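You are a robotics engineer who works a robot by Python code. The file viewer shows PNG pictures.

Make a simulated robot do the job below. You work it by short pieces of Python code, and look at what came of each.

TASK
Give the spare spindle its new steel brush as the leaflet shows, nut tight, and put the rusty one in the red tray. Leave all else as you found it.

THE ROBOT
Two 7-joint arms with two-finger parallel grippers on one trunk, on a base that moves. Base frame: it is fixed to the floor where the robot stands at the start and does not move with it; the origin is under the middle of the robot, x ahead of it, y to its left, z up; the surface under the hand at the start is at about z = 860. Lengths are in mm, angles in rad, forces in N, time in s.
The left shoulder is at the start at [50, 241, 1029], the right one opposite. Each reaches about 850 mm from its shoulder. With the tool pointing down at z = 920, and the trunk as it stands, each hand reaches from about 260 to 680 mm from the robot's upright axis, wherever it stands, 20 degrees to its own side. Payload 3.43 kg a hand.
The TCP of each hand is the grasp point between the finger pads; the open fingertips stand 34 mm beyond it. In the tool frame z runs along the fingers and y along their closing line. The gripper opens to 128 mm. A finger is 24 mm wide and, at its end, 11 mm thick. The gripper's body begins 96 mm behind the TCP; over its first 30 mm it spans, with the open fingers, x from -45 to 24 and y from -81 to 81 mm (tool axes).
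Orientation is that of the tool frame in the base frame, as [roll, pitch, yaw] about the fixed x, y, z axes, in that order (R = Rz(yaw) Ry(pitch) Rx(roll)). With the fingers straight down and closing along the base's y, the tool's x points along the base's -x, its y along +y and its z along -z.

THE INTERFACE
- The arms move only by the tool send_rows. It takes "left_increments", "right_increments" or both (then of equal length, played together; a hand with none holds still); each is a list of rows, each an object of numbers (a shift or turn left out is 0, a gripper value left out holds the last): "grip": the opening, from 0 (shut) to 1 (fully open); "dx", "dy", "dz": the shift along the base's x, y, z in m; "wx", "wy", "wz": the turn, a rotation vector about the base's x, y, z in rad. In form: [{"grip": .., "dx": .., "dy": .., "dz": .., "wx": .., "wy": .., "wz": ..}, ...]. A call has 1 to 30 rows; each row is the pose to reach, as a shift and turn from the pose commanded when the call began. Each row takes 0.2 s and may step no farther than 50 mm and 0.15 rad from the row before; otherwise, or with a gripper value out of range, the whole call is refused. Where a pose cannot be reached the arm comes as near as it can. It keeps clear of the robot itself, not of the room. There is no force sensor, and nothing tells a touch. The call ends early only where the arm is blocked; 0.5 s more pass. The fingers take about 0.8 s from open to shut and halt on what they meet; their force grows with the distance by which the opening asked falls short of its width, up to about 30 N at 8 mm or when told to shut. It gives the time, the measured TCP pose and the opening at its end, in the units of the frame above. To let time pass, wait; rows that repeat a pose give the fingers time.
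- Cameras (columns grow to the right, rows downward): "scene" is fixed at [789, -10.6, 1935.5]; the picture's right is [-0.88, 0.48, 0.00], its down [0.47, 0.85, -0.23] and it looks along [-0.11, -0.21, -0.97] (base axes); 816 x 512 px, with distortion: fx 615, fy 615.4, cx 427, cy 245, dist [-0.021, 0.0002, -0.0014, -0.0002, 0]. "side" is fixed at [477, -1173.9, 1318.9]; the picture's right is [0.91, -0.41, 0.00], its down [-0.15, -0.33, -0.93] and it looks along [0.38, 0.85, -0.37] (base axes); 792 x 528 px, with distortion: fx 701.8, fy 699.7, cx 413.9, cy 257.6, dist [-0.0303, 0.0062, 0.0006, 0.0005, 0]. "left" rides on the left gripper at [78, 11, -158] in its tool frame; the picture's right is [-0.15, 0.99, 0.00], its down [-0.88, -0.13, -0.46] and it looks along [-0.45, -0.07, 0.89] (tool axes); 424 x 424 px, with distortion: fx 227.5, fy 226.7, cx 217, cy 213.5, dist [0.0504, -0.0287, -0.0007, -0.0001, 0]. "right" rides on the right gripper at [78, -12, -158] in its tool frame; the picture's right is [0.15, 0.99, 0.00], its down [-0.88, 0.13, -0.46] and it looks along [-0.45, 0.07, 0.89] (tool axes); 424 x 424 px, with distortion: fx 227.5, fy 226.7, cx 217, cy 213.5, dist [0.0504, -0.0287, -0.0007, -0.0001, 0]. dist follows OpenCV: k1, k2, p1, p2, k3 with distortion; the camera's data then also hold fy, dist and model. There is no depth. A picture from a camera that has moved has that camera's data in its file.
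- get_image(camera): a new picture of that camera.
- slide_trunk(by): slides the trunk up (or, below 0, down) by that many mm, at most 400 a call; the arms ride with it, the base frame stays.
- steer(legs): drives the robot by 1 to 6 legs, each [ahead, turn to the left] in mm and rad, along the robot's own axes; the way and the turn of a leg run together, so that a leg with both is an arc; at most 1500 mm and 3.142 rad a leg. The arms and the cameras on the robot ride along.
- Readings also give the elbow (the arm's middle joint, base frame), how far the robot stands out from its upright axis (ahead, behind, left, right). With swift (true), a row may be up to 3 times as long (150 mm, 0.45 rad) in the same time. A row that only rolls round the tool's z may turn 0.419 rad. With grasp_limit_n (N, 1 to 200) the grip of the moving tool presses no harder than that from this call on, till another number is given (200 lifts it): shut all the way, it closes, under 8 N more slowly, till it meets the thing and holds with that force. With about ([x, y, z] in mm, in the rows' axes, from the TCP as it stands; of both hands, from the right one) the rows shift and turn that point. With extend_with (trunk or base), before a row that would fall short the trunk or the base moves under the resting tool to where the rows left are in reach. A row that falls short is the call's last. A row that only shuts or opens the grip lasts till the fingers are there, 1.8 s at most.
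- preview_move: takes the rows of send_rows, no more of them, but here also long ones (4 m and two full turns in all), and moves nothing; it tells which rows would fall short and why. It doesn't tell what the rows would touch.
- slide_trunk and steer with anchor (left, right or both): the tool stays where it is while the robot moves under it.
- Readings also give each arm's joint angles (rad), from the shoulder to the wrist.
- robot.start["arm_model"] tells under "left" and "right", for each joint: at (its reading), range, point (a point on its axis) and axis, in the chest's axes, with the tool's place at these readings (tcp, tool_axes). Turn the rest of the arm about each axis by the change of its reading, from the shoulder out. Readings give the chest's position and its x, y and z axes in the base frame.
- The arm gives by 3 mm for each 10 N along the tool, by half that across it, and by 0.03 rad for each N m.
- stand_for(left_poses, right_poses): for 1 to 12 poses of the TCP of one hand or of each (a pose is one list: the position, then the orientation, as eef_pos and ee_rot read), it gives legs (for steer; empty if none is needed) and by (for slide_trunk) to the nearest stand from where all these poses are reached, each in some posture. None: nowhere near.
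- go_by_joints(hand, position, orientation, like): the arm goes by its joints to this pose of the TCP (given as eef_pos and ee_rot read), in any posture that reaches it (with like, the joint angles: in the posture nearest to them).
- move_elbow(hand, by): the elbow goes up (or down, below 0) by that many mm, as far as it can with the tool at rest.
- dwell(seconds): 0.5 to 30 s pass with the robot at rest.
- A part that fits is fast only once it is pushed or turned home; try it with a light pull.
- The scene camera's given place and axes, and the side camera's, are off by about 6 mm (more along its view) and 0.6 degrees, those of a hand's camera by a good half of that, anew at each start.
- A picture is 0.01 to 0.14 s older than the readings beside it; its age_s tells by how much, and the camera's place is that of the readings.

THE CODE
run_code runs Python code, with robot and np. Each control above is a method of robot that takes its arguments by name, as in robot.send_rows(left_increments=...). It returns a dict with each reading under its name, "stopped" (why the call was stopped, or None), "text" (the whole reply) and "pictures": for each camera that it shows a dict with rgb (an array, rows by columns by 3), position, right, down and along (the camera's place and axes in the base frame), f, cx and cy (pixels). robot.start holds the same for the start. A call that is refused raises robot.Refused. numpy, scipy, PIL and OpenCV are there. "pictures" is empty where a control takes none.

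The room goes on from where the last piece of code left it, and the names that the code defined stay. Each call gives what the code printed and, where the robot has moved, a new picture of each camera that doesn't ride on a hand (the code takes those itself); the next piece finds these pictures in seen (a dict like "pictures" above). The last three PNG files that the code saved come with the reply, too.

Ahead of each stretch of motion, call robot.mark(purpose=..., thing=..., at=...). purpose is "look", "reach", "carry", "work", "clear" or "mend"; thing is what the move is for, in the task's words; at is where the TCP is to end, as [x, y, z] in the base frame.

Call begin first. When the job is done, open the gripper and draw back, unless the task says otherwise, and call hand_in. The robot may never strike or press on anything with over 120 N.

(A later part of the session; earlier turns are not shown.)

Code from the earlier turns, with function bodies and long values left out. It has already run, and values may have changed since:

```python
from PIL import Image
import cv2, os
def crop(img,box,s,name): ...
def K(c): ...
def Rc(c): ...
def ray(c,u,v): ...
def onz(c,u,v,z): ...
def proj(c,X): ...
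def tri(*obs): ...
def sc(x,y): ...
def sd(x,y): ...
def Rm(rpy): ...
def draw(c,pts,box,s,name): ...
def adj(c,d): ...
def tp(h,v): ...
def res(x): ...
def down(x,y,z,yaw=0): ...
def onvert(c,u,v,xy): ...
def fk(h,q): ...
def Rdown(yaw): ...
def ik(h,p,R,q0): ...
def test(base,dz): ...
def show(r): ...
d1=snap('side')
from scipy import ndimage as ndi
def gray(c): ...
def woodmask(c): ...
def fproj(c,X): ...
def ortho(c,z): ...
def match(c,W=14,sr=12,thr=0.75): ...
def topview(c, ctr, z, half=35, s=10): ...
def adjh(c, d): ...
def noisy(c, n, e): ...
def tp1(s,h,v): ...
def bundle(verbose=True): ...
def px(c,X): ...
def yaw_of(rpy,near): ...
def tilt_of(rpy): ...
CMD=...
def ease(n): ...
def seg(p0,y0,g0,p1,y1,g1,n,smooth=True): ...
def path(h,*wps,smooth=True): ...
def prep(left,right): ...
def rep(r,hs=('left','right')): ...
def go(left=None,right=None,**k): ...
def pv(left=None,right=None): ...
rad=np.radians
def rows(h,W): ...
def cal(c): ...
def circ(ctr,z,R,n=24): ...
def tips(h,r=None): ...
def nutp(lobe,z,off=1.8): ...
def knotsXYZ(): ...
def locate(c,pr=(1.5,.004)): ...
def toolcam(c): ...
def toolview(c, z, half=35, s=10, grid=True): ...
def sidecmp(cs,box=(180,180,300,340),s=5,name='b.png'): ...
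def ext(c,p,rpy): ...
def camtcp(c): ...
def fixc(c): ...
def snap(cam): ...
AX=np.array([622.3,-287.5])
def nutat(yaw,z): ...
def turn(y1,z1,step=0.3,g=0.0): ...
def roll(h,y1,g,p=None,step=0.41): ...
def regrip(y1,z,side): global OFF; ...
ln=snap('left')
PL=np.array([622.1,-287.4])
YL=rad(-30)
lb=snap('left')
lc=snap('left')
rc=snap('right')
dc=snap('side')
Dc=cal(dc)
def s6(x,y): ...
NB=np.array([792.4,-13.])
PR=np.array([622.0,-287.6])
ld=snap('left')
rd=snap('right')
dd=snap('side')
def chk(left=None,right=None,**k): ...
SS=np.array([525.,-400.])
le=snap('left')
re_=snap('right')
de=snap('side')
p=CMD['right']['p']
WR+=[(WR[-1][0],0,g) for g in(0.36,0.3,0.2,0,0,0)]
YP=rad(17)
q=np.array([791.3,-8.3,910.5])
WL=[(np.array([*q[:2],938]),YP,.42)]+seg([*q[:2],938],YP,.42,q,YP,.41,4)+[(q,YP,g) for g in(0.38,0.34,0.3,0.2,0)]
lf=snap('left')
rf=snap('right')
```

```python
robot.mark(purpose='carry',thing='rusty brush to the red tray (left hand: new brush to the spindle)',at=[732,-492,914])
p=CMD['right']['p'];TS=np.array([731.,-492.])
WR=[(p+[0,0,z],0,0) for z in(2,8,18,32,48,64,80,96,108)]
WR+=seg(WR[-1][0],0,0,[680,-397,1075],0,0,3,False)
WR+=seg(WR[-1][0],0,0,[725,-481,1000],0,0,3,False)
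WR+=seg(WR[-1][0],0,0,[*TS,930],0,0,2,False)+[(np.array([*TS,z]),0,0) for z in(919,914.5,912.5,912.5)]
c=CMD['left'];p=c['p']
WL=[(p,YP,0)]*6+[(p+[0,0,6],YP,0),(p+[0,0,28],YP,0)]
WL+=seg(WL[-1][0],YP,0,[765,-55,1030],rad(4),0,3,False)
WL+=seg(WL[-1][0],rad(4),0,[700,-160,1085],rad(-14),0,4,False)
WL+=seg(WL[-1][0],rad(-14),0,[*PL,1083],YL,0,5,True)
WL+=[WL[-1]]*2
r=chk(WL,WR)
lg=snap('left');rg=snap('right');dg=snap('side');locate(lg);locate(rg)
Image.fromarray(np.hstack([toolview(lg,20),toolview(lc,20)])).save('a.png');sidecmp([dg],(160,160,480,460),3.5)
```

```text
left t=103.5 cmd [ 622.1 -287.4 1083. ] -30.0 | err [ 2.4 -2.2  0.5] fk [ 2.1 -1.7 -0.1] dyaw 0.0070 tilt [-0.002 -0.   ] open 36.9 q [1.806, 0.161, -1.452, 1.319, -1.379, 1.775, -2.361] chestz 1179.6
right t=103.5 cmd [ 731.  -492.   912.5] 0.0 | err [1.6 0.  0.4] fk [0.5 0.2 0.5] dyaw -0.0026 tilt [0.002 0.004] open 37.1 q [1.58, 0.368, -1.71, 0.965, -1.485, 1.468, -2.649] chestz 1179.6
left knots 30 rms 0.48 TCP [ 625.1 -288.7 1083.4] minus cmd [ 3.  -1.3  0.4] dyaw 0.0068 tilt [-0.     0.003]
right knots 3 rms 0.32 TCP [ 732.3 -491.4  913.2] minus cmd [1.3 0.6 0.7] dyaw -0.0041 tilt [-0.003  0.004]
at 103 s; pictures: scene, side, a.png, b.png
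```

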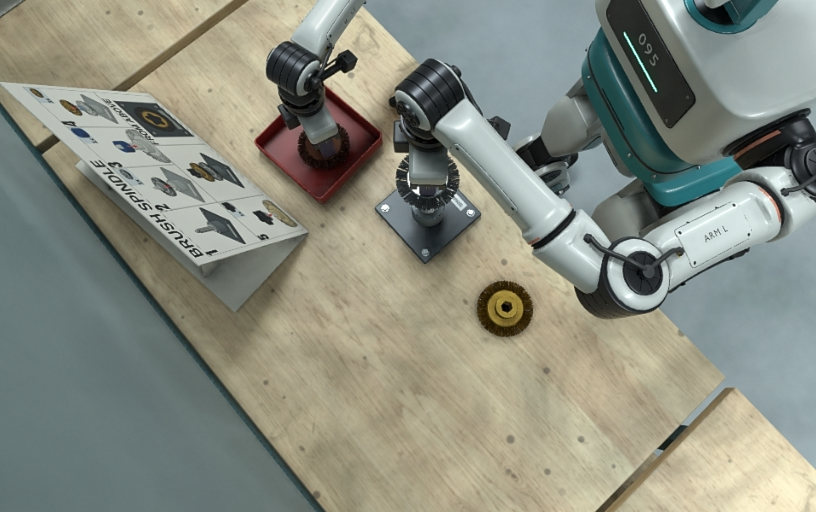

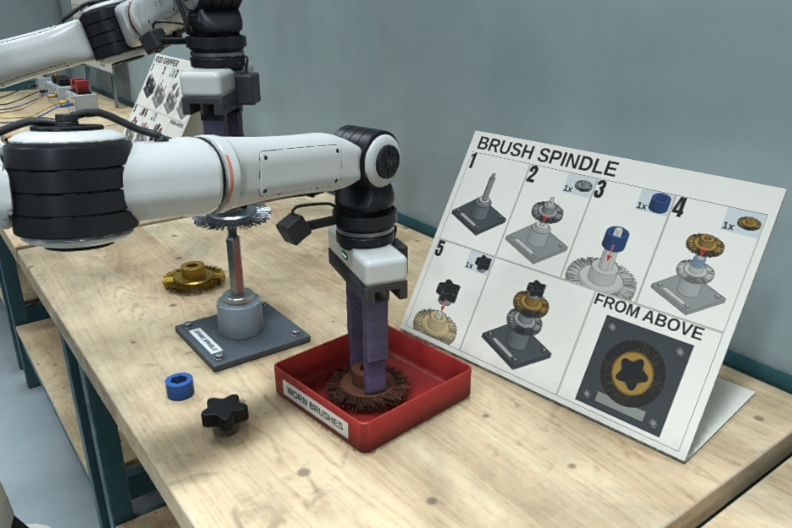

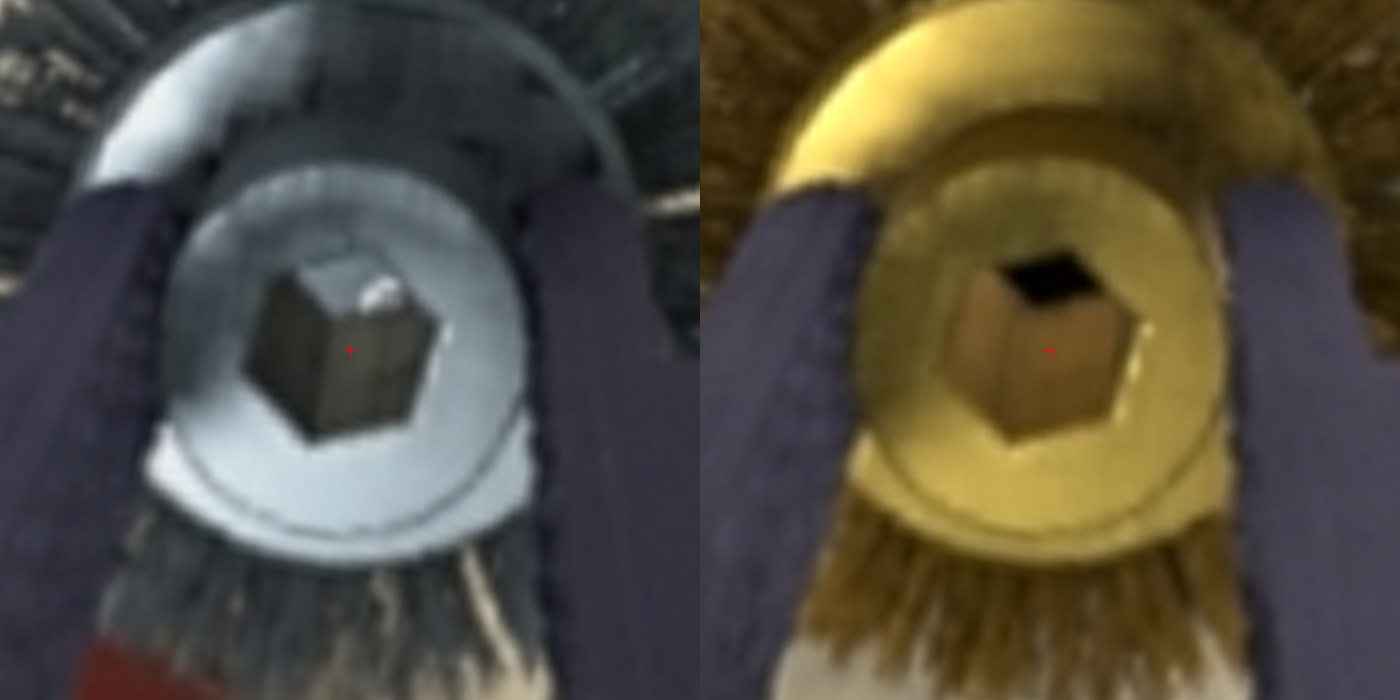

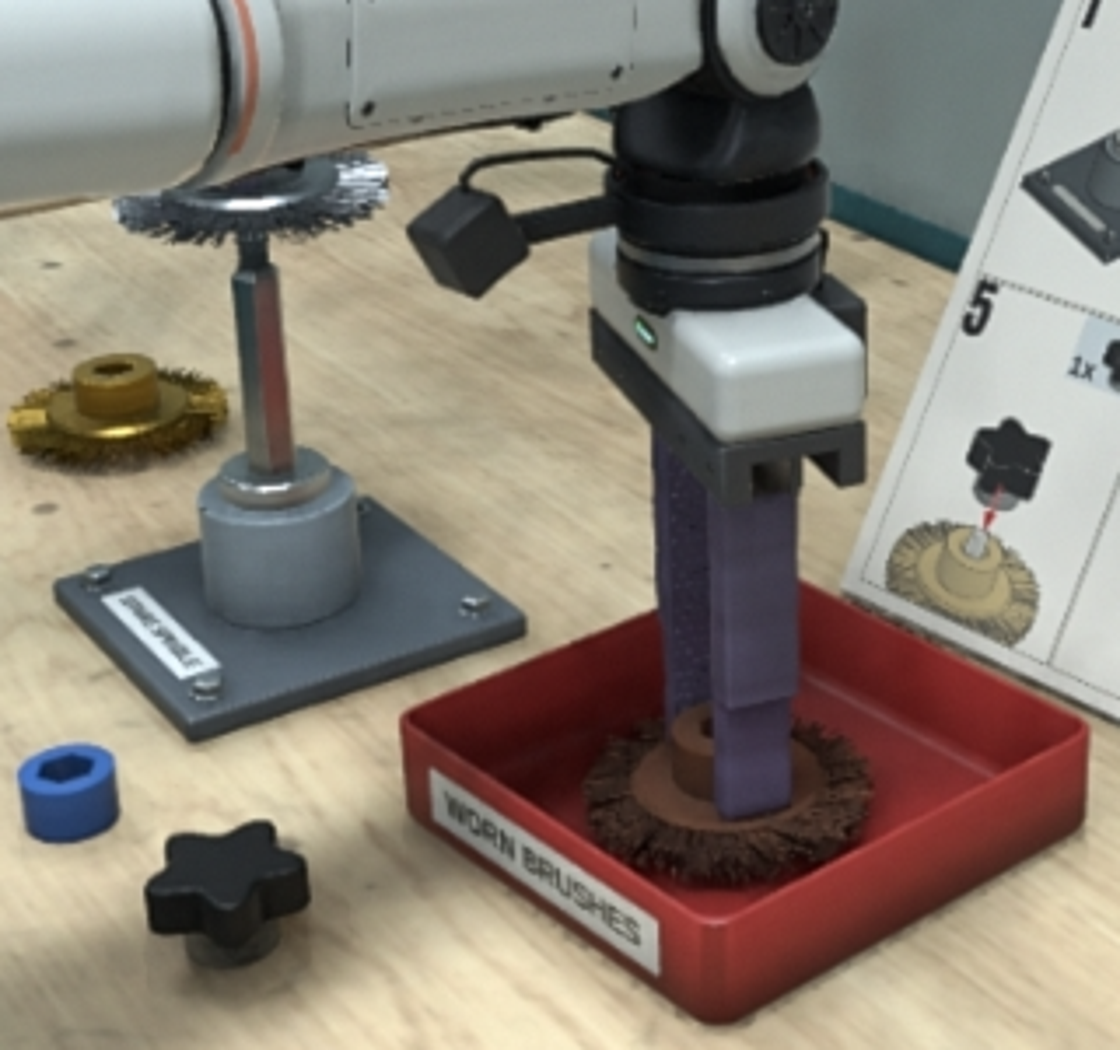

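```python
def blobctr(im,half,s,guess,R,sign=1):
    g=cv2.cvtColor(im,cv2.COLOR_RGB2GRAY).astype(np.float32);g=cv2.GaussianBlur(g,(0,0),2)
    a=np.arange(72)*np.pi/36
    def f(x):
        o=ndi.map_coordinates(g,[x[1]+(x[2]+4)*np.sin(a),x[0]+(x[2]+4)*np.cos(a)],order=1);i=ndi.map_coordinates(g,[x[1]+(x[2]-4)*np.sin(a),x[0]+(x[2]-4)*np.cos(a)],order=1)
        return -np.sqrt(np.abs(i-o)).mean()
    from scipy.optimize import minimize
    o=minimize(f,[*guess,R*s],method='Nelder-Mead',options=dict(initial_simplex=np.array([*guess,R*s])+np.r_[np.zeros((1,3)),np.eye(3)*5]));return o.x
ims=[]
for c in(ln,lb,rc):
    locate(c);im=topview(c['cal'],AX,1020,15,20);x=blobctr(im,15,20,(300,290),5.4);print('tip',(AX+[(300-x[1])/20,(300-x[0])/20]).round(2),x[2]/20)
    cv2.circle(im,(int(x[0]),int(x[1])),int(x[2]),(255,0,0),1);ims.append(im)
Image.fromarray(np.hstack(ims)).save('a.png')
def hexfit(c,z,guess=(0,0,0),Rr_=10.4):
    s=10;im=toolview(c,z,20,s,False).astype(np.float32);g=cv2.GaussianBlur(im,(0,0),2)
    def f(x):
        t=np.linspace(.15,.85,9);sc=0
        V=np.array([[x[0]+x[3]*np.cos(x[2]+k*np.pi/3),x[1]+x[3]*np.sin(x[2]+k*np.pi/3)] for k in range(7)])
        for k in range(6):
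            P=V[k]+t[:,None]*(V[k+1]-V[k]);n=np.array([np.cos(x[2]+(k+.5)*np.pi/3),np.sin(x[2]+(k+.5)*np.pi/3)])*.45
            v=[np.stack([ndi.map_coordinates(g[...,ch],[(20-(P+e*n)[:,0])*s-.5,(20+(P+e*n)[:,1])*s-.5],order=1) for ch in range(3)]) for e in(1,-1)]
            sc+=np.sqrt(np.linalg.norm(v[0]-v[1],axis=0)).sum()
        return -sc
    from scipy.optimize import minimize
    x0=np.array([*guess,Rr_]);o=minimize(f,x0,method='Nelder-Mead',options=dict(initial_simplex=x0+np.r_[np.zeros((1,4)),np.diag([.5,.5,.06,.3])]))
    x=o.x;V=np.array([[(20+x[1]+x[3]*np.sin(x[2]+k*np.pi/3))*s,(20-x[0]-x[3]*np.cos(x[2]+k*np.pi/3))*s] for k in range(6)]).astype(np.int32)
    im=im.astype(np.uint8).copy()
    for v in V: cv2.circle(im,tuple(int(a) for a in v),2,(255,0,0),-1)
    return x,im
ims=[]
for c in(lb,lc,lf,lg):
    x,im=hexfit(c,19.5,(0.3,-0.9,rad(16)));ims.append(im)
    v=c['R']@np.array([np.cos(x[2]),np.sin(x[2]),0])
    print('hex',x[:2].round(2),np.degrees(x[2]).round(1),x[3].round(2),'| top',(c['P']+c['R']@[x[0],x[1],19.5]).round(1),'bottom',(c['P']+c['R']@[x[0],x[1],51.5]).round(1),'angle',(np.degrees(np.arctan2(v[1],v[0]))%60).round(1))
Image.fromarray(np.hstack(ims)).save('b.png')
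```

```text
left knots 23 rms 0.52 TCP [ 623.8 -288.  1074.7] minus cmd [ 1.5 -0.5 -0.3] dyaw -0.0097 tilt [0.002 0.003]
tip [ 622.97 -287.13] 5.049941343267667
left knots 31 rms 0.52 TCP [ 624.1 -287.4 1028.9] minus cmd [ 2.   0.  -0.6] dyaw -0.0047 tilt [ 0.004 -0.004]
tip [ 623.42 -287.52] 5.34528017717747
right knots 25 rms 1.16 TCP [ 622.5 -287.3 1072.9] minus cmd [0.5 0.2 0.9] dyaw -0.005 tilt [-0.001 -0.001]
tip [ 623.51 -286.61] 5.5215580062438345
hex [ 0.46 -1.09] 17.6 10.58 | top [ 623.2 -288.  1009.4] bottom [ 623.3 -287.9  977.4] angle 12.1
hex [ 0.51 -1.25] 14.8 10.47 | top [590.  -66.9 890.6] bottom [590.1 -66.9 858.6] angle 15.0
hex [ 0.44 -0.93] 16.6 10.12 | top [791.6 -11.2 891.6] bottom [791.7 -11.2 859.6] angle 0.5
hex [ 0.16 -0.91] 16.9 10.13 | top [ 624.4 -289.4 1063.9] bottom [ 624.3 -289.4 1031.9] angle 13.5
at 103 s; pictures: a.png, b.png
```

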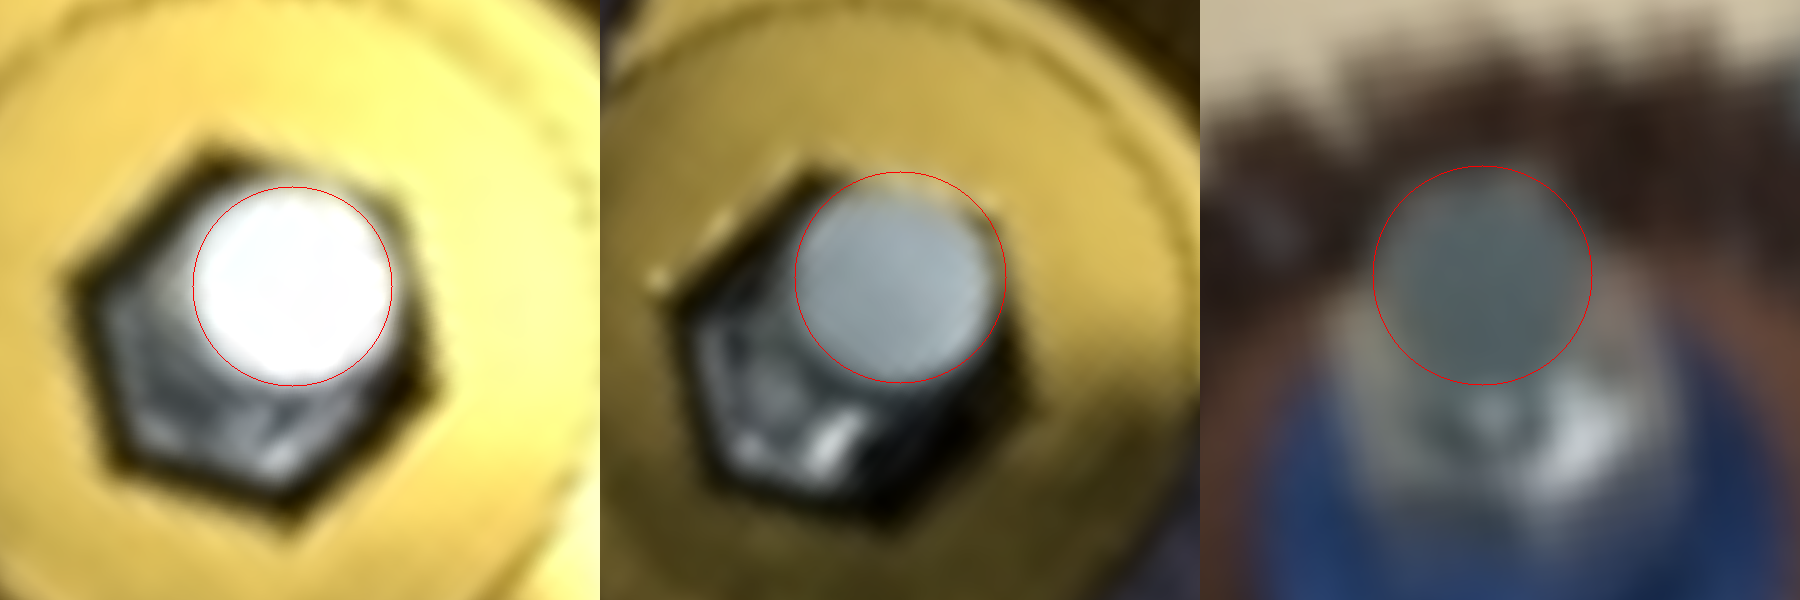

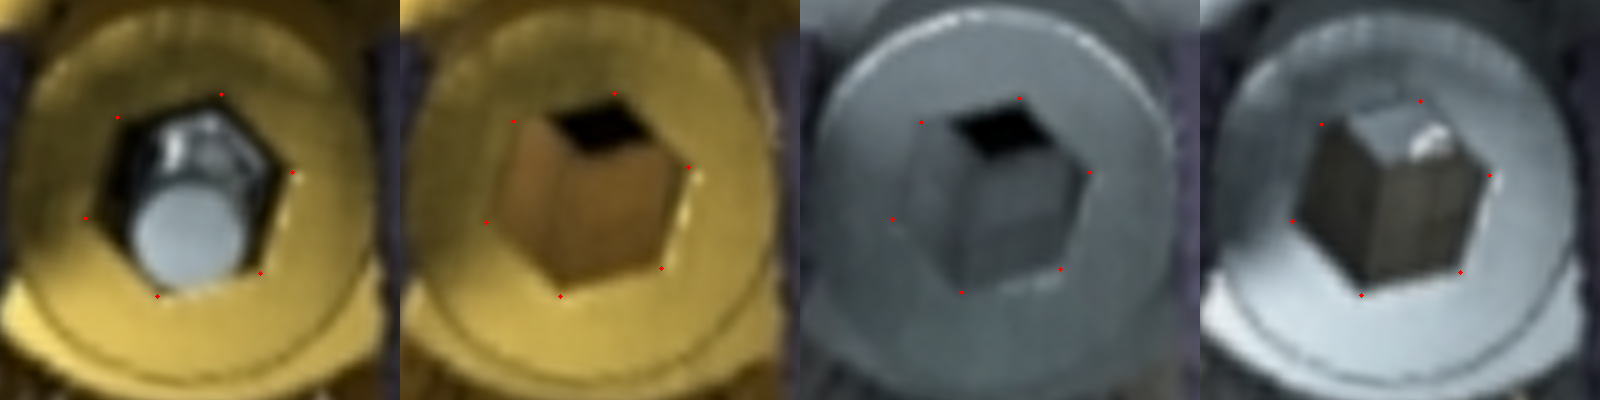

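```python
AX=np.array([623.0,-287.3])
robot.mark(purpose='carry',thing='new steel brush onto the spindle (right hand lets go in the tray)',at=[623.7,-286.6,977])
p=CMD['right']['p']
WR=[(p,0,0.33),(p,0,0.42),(p,0,0.42),(p+[0,0,12],0,0.42),(p+[0,0,40],0,0.42),(p+[-15,-2,75],0,0.40),(p+[-45,-8,100],0,0.38),(p+[-75,-14,112],0,0.37),(p+[-85,-16,115],0,0.37)]
YI=rad(-30.4);PI_=np.array([620.8,-285.3])
WL=[(np.array([*PI_,z]),YI,0) for z in(1081,1078,1074,1070,1066,1063.5,1062,1062,1062,1062)]
r=chk(WL,WR)
def bore(c,x=(0.3,-0.95),zb=51.5,ax=None):
    b=c['P']+c['R']@[x[0],x[1],zb];print('bore bottom',b.round(1),'off',(b[:2]-AX).round(2));return b[:2]-AX
lh=snap('left');locate(lh);off=bore(lh)
Image.fromarray(np.hstack([toolview(lh,20),toolview(lg,20)])).save('a.png')
```

```text
left t=105.7 cmd [ 620.8 -285.3 1062. ] -30.4 | err [ 3.2 -1.2  0. ] fk [ 3.8 -1.6 -0.6] dyaw 0.0050 tilt [-0.003 -0.   ] open 36.9 q [1.766, 0.182, -1.471, 1.365, -1.405, 1.738, -2.354] chestz 1181.9
right t=105.7 cmd [ 646.  -508.  1027.5] 0.0 | err [-1.5 -1.   1.6] fk [ 0.4 -2.   0.2] dyaw -0.0036 tilt [0.003 0.001] open 48.2 q [1.799, 0.66, -1.655, 1.475, -1.395, 1.644, -2.428] chestz 1181.9
left knots 29 rms 0.47 TCP [ 623.6 -286.3 1062.2] minus cmd [ 2.8 -1.   0.2] dyaw 0.0055 tilt [-0.001  0.002]
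bore bottom [ 622.7 -287.  1010.7] off [-0.25  0.25]
at 106 s; pictures: scene, side, a.png
```

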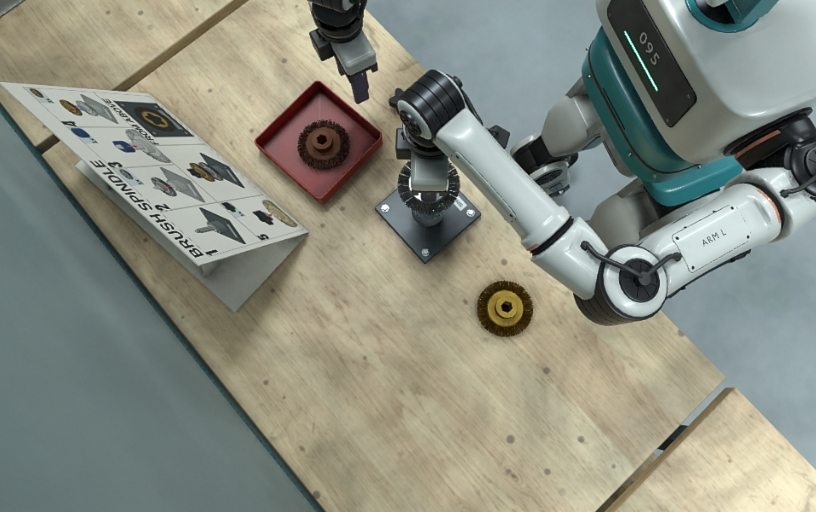

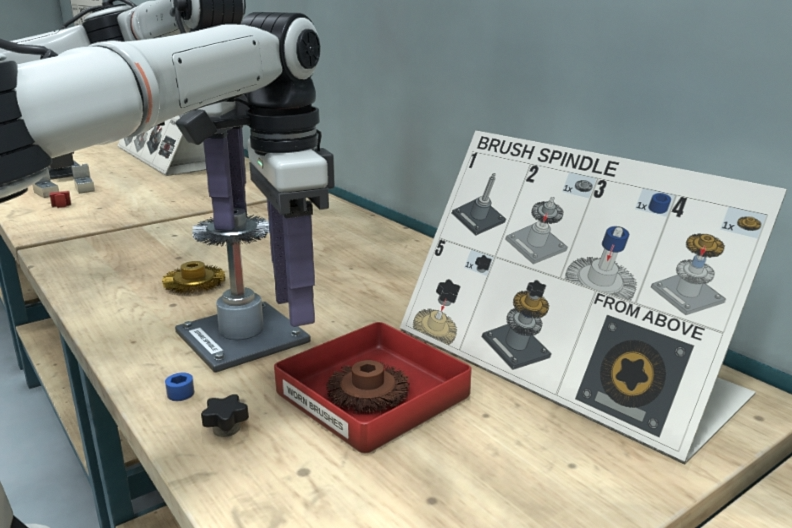

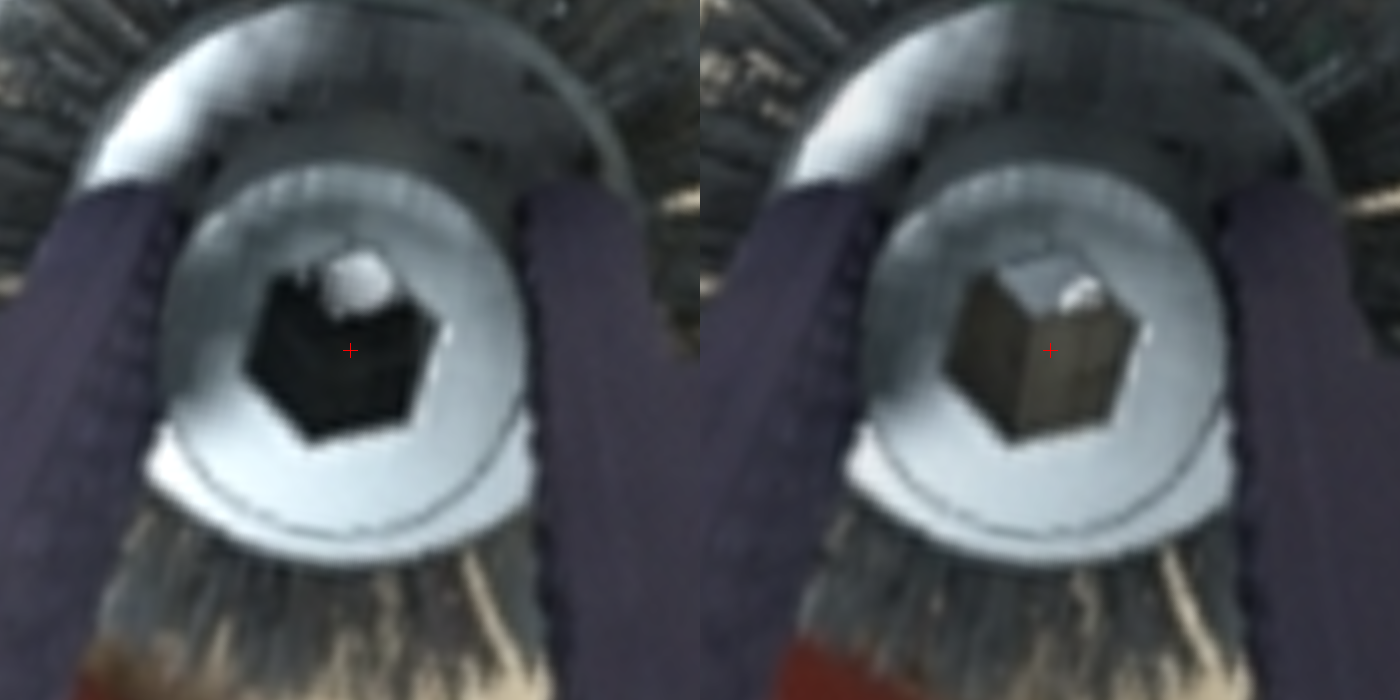

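```python
robot.mark(purpose='carry',thing='new steel brush onto the spindle',at=[623.7,-286.6,977])
PI_=PI_+np.array([.2,-.2])
r=go([(np.array([*PI_,z]),YI,0) for z in(1060,1057.5,1055,1052.5,1050)])
e=r['left_eef_pos'][2]-1050
li=snap('left');locate(li);off=bore(li)
if e<2.2:
    r=go([(np.array([*PI_,z]),YI,0) for z in(1044,1034,1022,1010,998,988,981,977.5,975.7,975.7)])
    lj=snap('left');dj=snap('side');locate(lj);bore(lj)
    Image.fromarray(np.hstack([toolview(li,20),toolview(lj,20)])).save('a.png');sidecmp([d1,dj],(180,215,300,350),5)
else:
    Image.fromarray(np.hstack([toolview(li,20),toolview(lh,20)])).save('a.png')
```

```text
left t=107.6 cmd [ 621.  -285.5 1050. ] -30.4 | err [ 1.8 -0.4 -0.7] fk [ 2.7 -2.  -1.3] dyaw 0.0050 tilt [-0.002 -0.001] open 36.9 q [1.747, 0.183, -1.484, 1.381, -1.421, 1.721, -2.347] chestz 1181.9
left knots 28 rms 0.53 TCP [ 623.3 -286.8 1050. ] minus cmd [ 2.3 -1.3  0. ] dyaw 0.0055 tilt [0.001 0.001]
bore bottom [ 622.5 -287.5  998.5] off [-0.49 -0.15]
left t=109.7 cmd [ 621.  -285.5  975.7] -30.4 | err [ 2.2 -0.7  2.2] fk [ 3.1 -2.2  2.9] dyaw 0.0050 tilt [-0.002 -0.002] open 36.9 q [1.634, 0.202, -1.553, 1.435, -1.515, 1.607, -2.33] chestz 1182.0
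left knots 15 rms 0.93 TCP [ 622.8 -286.6  979.3] minus cmd [ 1.8 -1.1  3.6] dyaw 0.0058 tilt [-0.001 -0.003]
bore bottom [ 622.2 -287.4  927.8] off [-0.8  -0.05]
at 110 s; pictures: scene, side, a.png, b.png
```

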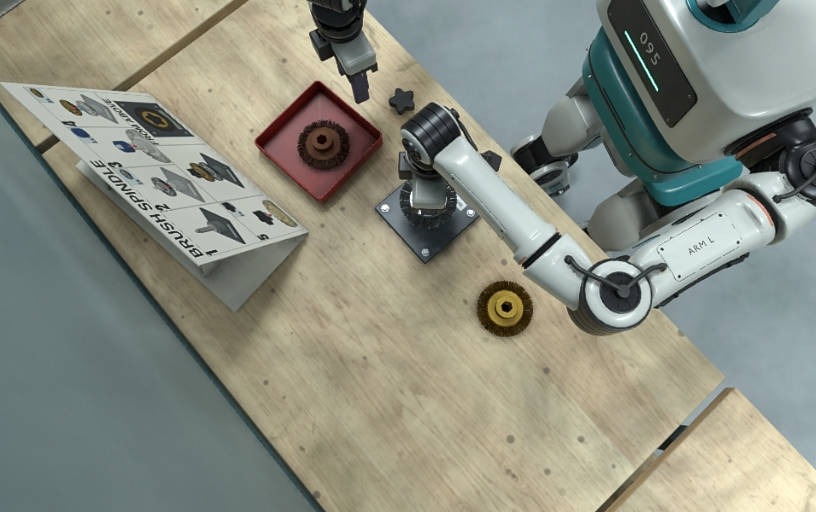

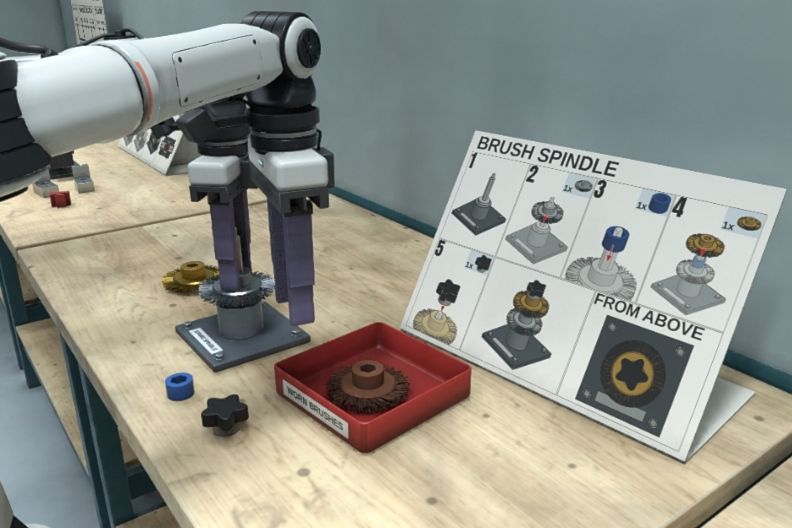

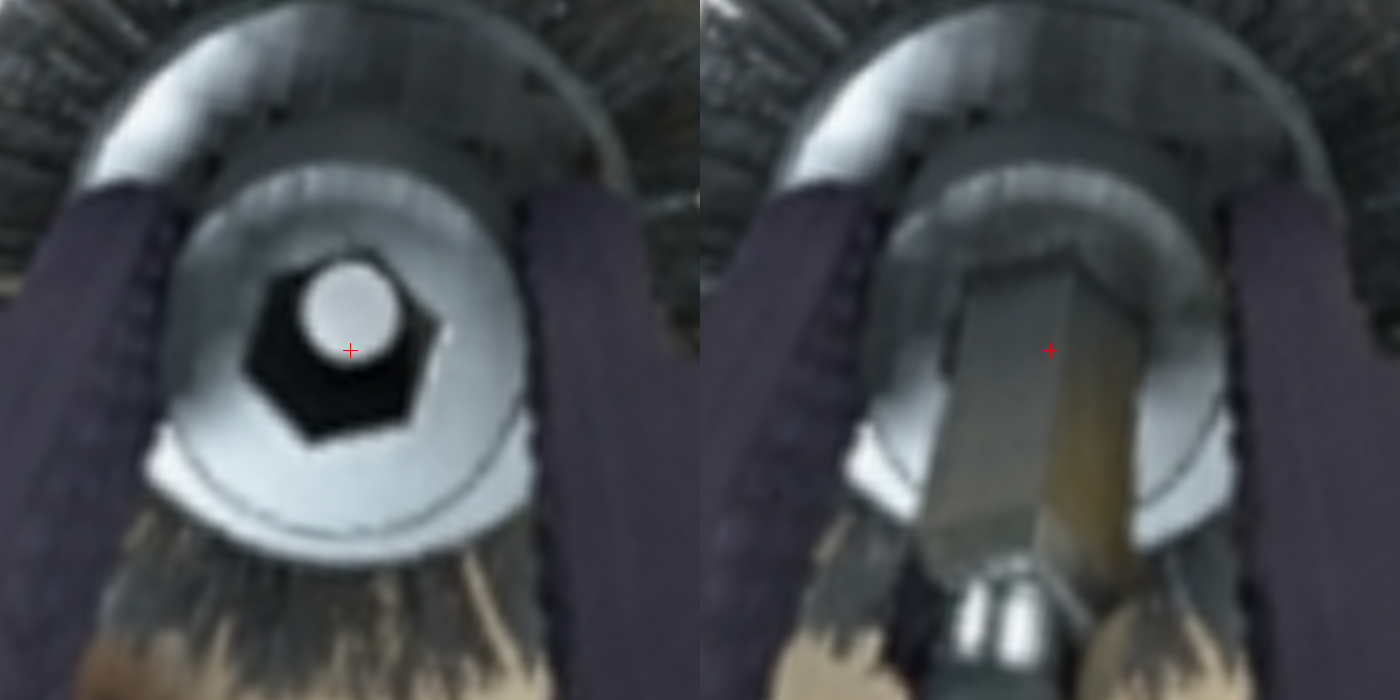

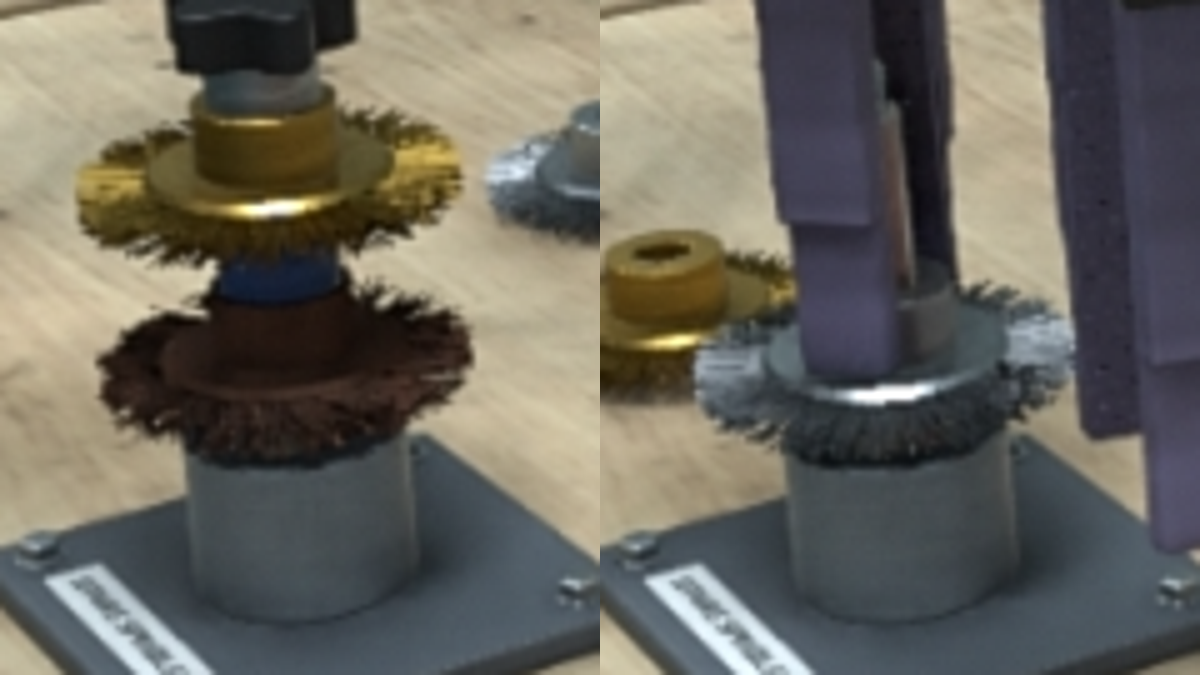

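```python
robot.mark(purpose='reach',thing='blue spacer (left hand lets go and returns to the brass brush)',at=[526,-401,897.5])
p=CMD['left']['p']+[0,0,2]
WL=[(p,YI,0.33),(p,YI,0.42),(p,YI,0.42),(p+[0,0,14],YI,0.42),(p+[0,0,45],YI,0.42),(p+[0,0,78],YI,0.42),(p+[-2,14,92],YI,0.42)]
q=np.array([589.3,-64.3,910.3])
WL+=seg(WL[-1][0],YI,.42,[603,-150,1045],YL,.42,3,False)+seg([603,-150,1045],YL,.42,[591,-74,975],YL,.42,3,False)+[(np.array([*q[:2],z]),YL,.41) for z in(948,928,915,910.3)]+[(q,YL,g) for g in(.37,.32,.2,0,0)]
c=CMD['right'];s=np.array([525.3,-399.6,896.5])
WR=[(c['p'],0,c['g'])]*8+seg(c['p'],0,.37,[531,-405,950],0,.37,5,True)+[(np.array([*s[:2],z]),0,.36) for z in(928,910,900,896.5)]+[(s,0,g) for g in(.32,.27,.18,0,0)]
r=chk(WL,WR)
lk=snap('left');rk=snap('right');dk=snap('side');locate(lk);locate(rk)
Image.fromarray(np.vstack([np.hstack([toolview(lk,20,25),toolview(lc,20,25)]),np.hstack([toolview(rk,17.5,25),toolview(re_,17.5,25)])])).save('a.png');sidecmp([de,dk],(190,215,290,330),6)
```

```text
Traceback (most recent call last):
  File "code37", line 9, in <module>
    r=chk(WL,WR)
  File "code31", line 5, in chk
    return go(left,right,**k)
  File "code11", line 38, in go
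    kw,Ws=prep(left,right);r=robot.send_rows(**kw,**k);LAST['r']=r
                             ~~~~~~~~~~~~~~~^^^^^^^^^^
Refused: row 11 steps farther than a row can; nothing moved
at 110 s; pictures: scene, side
```

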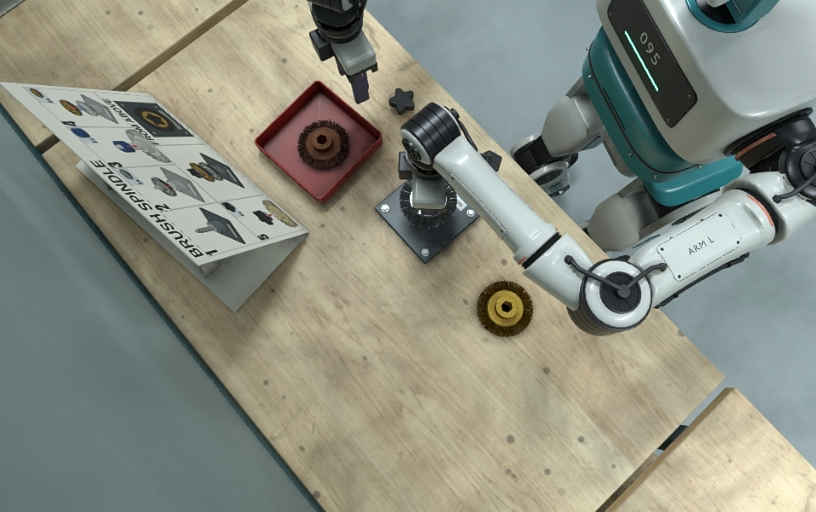

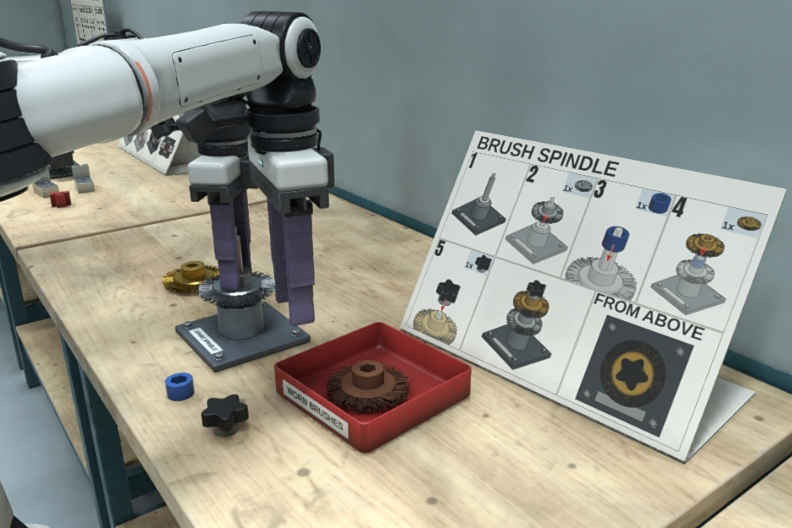

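```python
WR=[(c['p'],0,c['g'])]*8+seg(c['p'],0,.37,[531,-405,950],0,.37,6,True)+[(np.array([*s[:2],z]),0,.36) for z in(928,910,900,896.5)]+[(s,0,g) for g in(.32,.27,.18,0,0)]
r=chk(WL,WR)
lk=snap('left');rk=snap('right');dk=snap('side');locate(lk);locate(rk)
Image.fromarray(np.vstack([np.hstack([toolview(lk,20,25),toolview(lc,20,25)]),np.hstack([toolview(rk,17.5,25),toolview(re_,17.5,25)])])).save('a.png');sidecmp([de,dk],(190,215,290,330),6)
```

```text
left t=115.1 cmd [589.3 -64.3 910.3] -30.0 | err [ 1.5 -2.   0.8] fk [ 0.1 -0.4  1.2] dyaw 0.0070 tilt [0.002 0.001] open 36.9 q [1.497, 0.915, -1.592, 1.967, -1.642, 1.517, -2.501] chestz 1181.3
right t=115.1 cmd [ 525.3 -399.6  896.5] 0.0 | err [ 0.6 -1.7  0.8] fk [-0.  -1.1  1.3] dyaw -0.0046 tilt [ 0.006 -0.   ] open 30.7 q [1.625, 0.611, -1.791, 1.993, -1.606, 1.375, -1.864] chestz 1181.3
left knots 6 rms 0.23 TCP [590.2 -65.5 911.4] minus cmd [ 0.9 -1.2  1.1] dyaw 0.0081 tilt [0.003 0.   ]
right knots 1 rms 0.35 TCP [ 526.3 -402.3  896.6] minus cmd [ 1.  -2.7  0.1] dyaw -0.0036 tilt [ 0.005 -0.001]
at 115 s; pictures: scene, side, a.png, b.png
```

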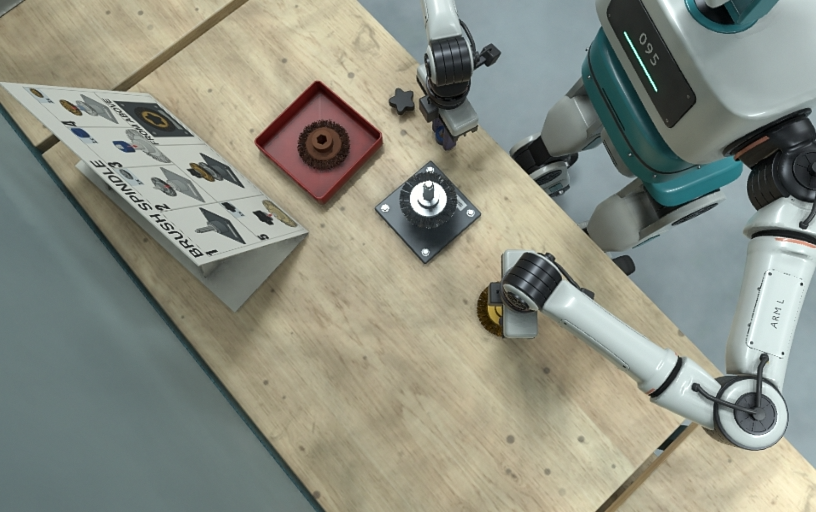

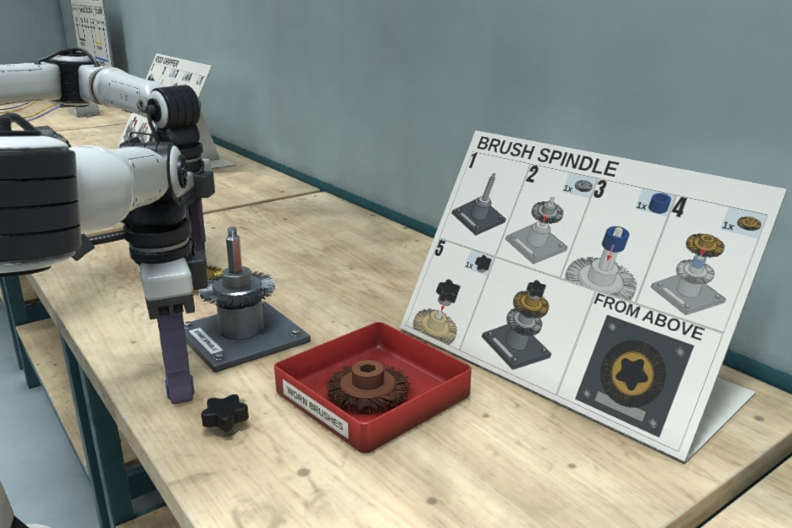

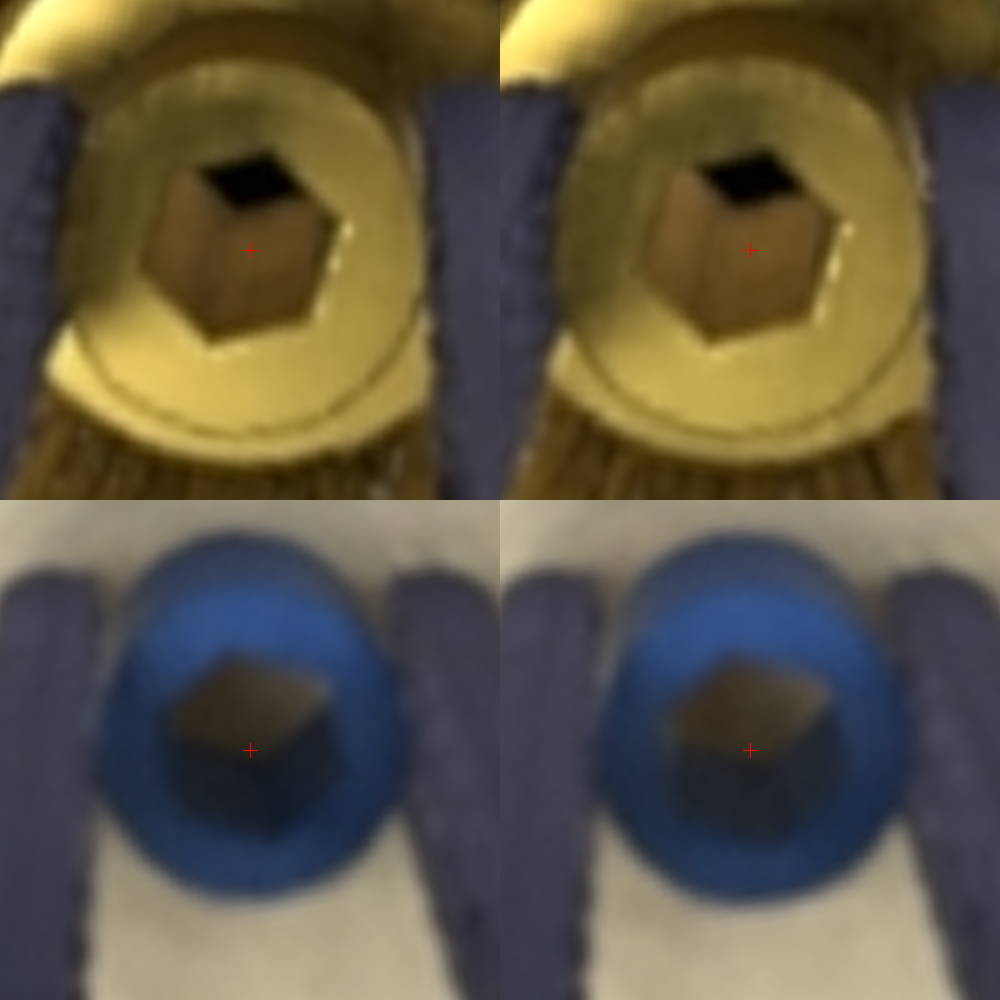

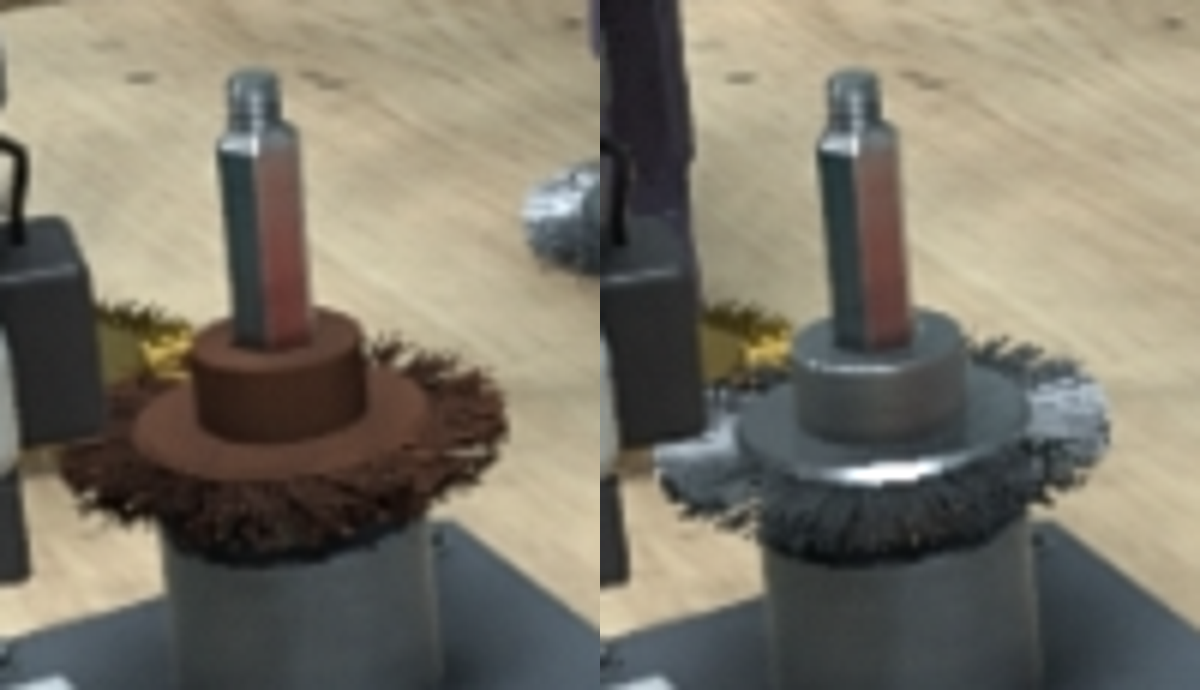

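```python
robot.mark(purpose='carry',thing='blue spacer onto the spindle',at=[623.3,-287.4,995.5])
p=CMD['right']['p'];PS=np.array([622.2,-287.3]);YS=0.004
WR=[(p+[0,0,8],0,0),(p+[0,0,35],0,0)]+seg(p+[0,0,35],0,0,[540,-383,1020],0,0,2,False)+seg([540,-383,1020],0,0,[578,-339,1068],0,0,2,False)+seg([578,-339,1068],0,0,[614,-297,1073],YS,0,2,False)+[(np.array([*PS,z]),YS,0) for z in(1070,1066,1065,1065)]
r=chk(None,WR)
rl=snap('right');dl=snap('side');locate(rl);off=bore(rl,(0.1,0.4),38.5)
locate(rd);bore(rd,(0.1,0.4),38.5)
Image.fromarray(np.hstack([toolview(rl,17.5,25),toolview(re_,17.5,25)])).save('a.png');sidecmp([dl],(190,190,290,300),7)
```

```text
right t=117.6 cmd [ 622.2 -287.3 1065. ] 0.2 | err [1.7 0.1 1.2] fk [-0.1 -0.8  1.6] dyaw -0.0004 tilt [ 0.001 -0.004] open 30.7 q [1.873, 0.138, -1.599, 1.319, -1.286, 1.656, -2.061] chestz 1179.2
right knots 17 rms 1.14 TCP [ 622.5 -288.9 1066.8] minus cmd [ 0.3 -1.6  1.8] dyaw 0.0008 tilt [ 0.001 -0.006]
bore bottom [ 622.6 -288.5 1028.3] off [-0.39 -1.15]
right knots 16 rms 0.75 TCP [ 623.4 -287.2  995.5] minus cmd [1.4 0.4 1.2] dyaw 0.0024 tilt [-0.002 -0.002]
bore bottom [ 623.4 -286.8  957. ] off [0.36 0.45]
at 118 s; pictures: scene, side, a.png, b.png
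```

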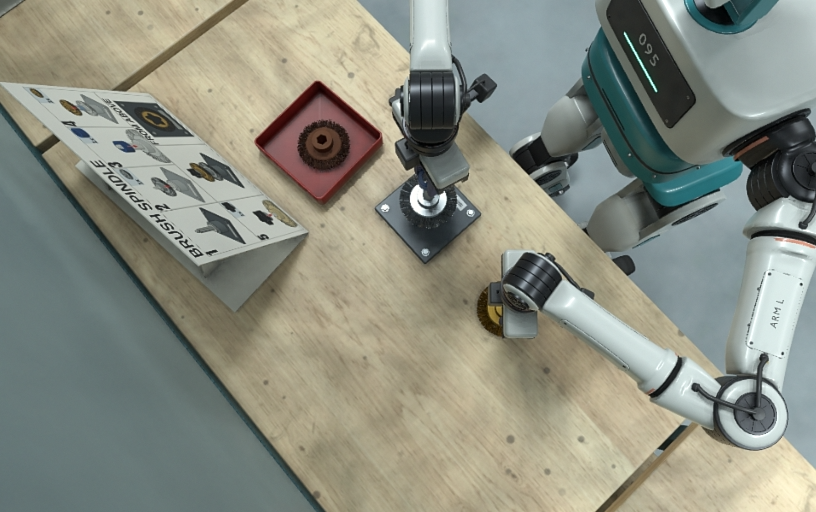

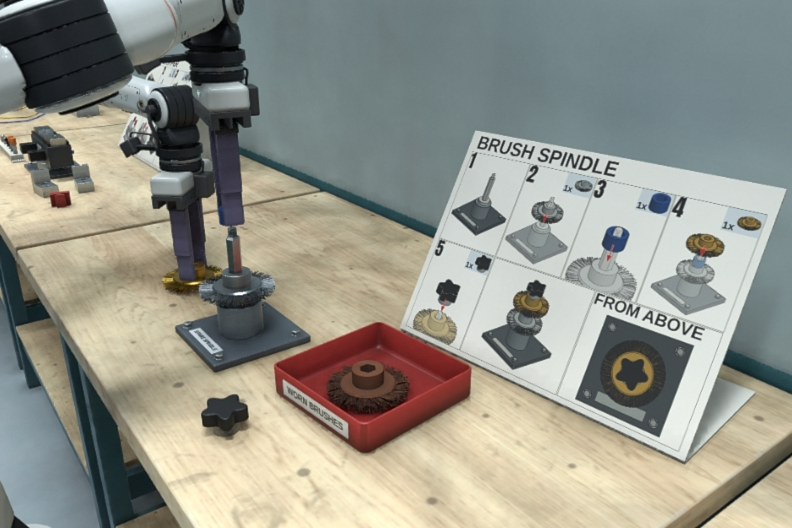

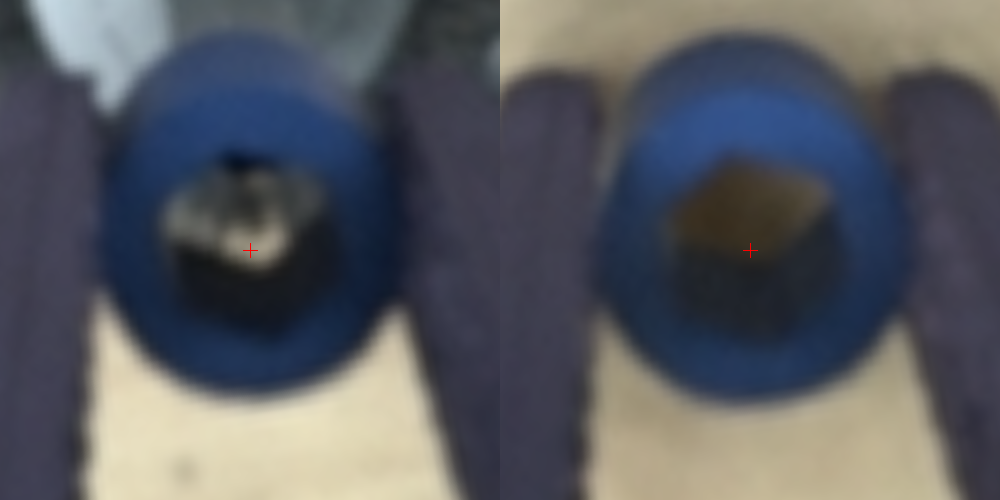

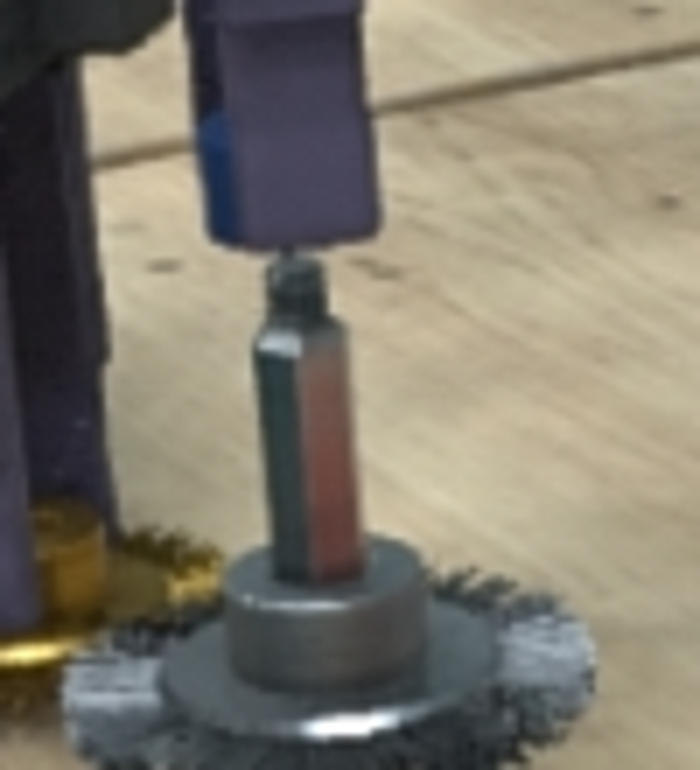

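```python
PS=PS+np.array([.5,1.1])
r=go(None,[(np.array([*PS,z]),YS,0) for z in(1062,1057,1052,1048,1045,1042.5,1040,1038,1037)])
rm=snap('right');locate(rm);off=bore(rm,(0.1,0.4),38.5)
e=(r['right_eef_pos'][2]+rm['P'][2])/2-1037
ims=[toolview(rm,17.5,25)]
if e<3.0:
    r=go(None,[(np.array([*PS,z]),YS,0) for z in(1032,1023,1013,1004,998,994.5,993,993)])
    rn2=snap('right');dn2=snap('side');locate(rn2);ims.append(toolview(rn2,17.5,25));sidecmp([dd,dn2],(190,215,290,330),6)
Image.fromarray(np.hstack(ims+[toolview(rd,17.5,25)])).save('a.png')
```

```text
right t=119.6 cmd [ 622.7 -286.2 1037. ] 0.2 | err [ 0.1 -0.5  1.8] fk [-1.2  0.5  1.8] dyaw 0.0006 tilt [ 0.001 -0.001] open 30.7 q [1.829, 0.141, -1.623, 1.349, -1.318, 1.611, -2.046] chestz 1179.2
right knots 16 rms 0.91 TCP [ 623.  -286.7 1039.2] minus cmd [ 0.3 -0.5  2.2] dyaw 0.0001 tilt [-0.003 -0.002]
bore bottom [ 622.9 -286.4 1000.7] off [-0.07  0.9 ]
right t=121.3 cmd [ 622.7 -286.2  993. ] 0.2 | err [ 0.7 -0.7  5.3] fk [-1.3  0.1  4.2] dyaw 0.0006 tilt [ 0.003 -0.003] open 30.7 q [1.761, 0.152, -1.66, 1.386, -1.374, 1.543, -2.028] chestz 1179.3
right knots 16 rms 0.87 TCP [ 623.  -287.1  997.7] minus cmd [ 0.3 -0.9  4.7] dyaw 0.0003 tilt [ 0.    -0.002]
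at 121 s; pictures: scene, side, b.png, a.png
```

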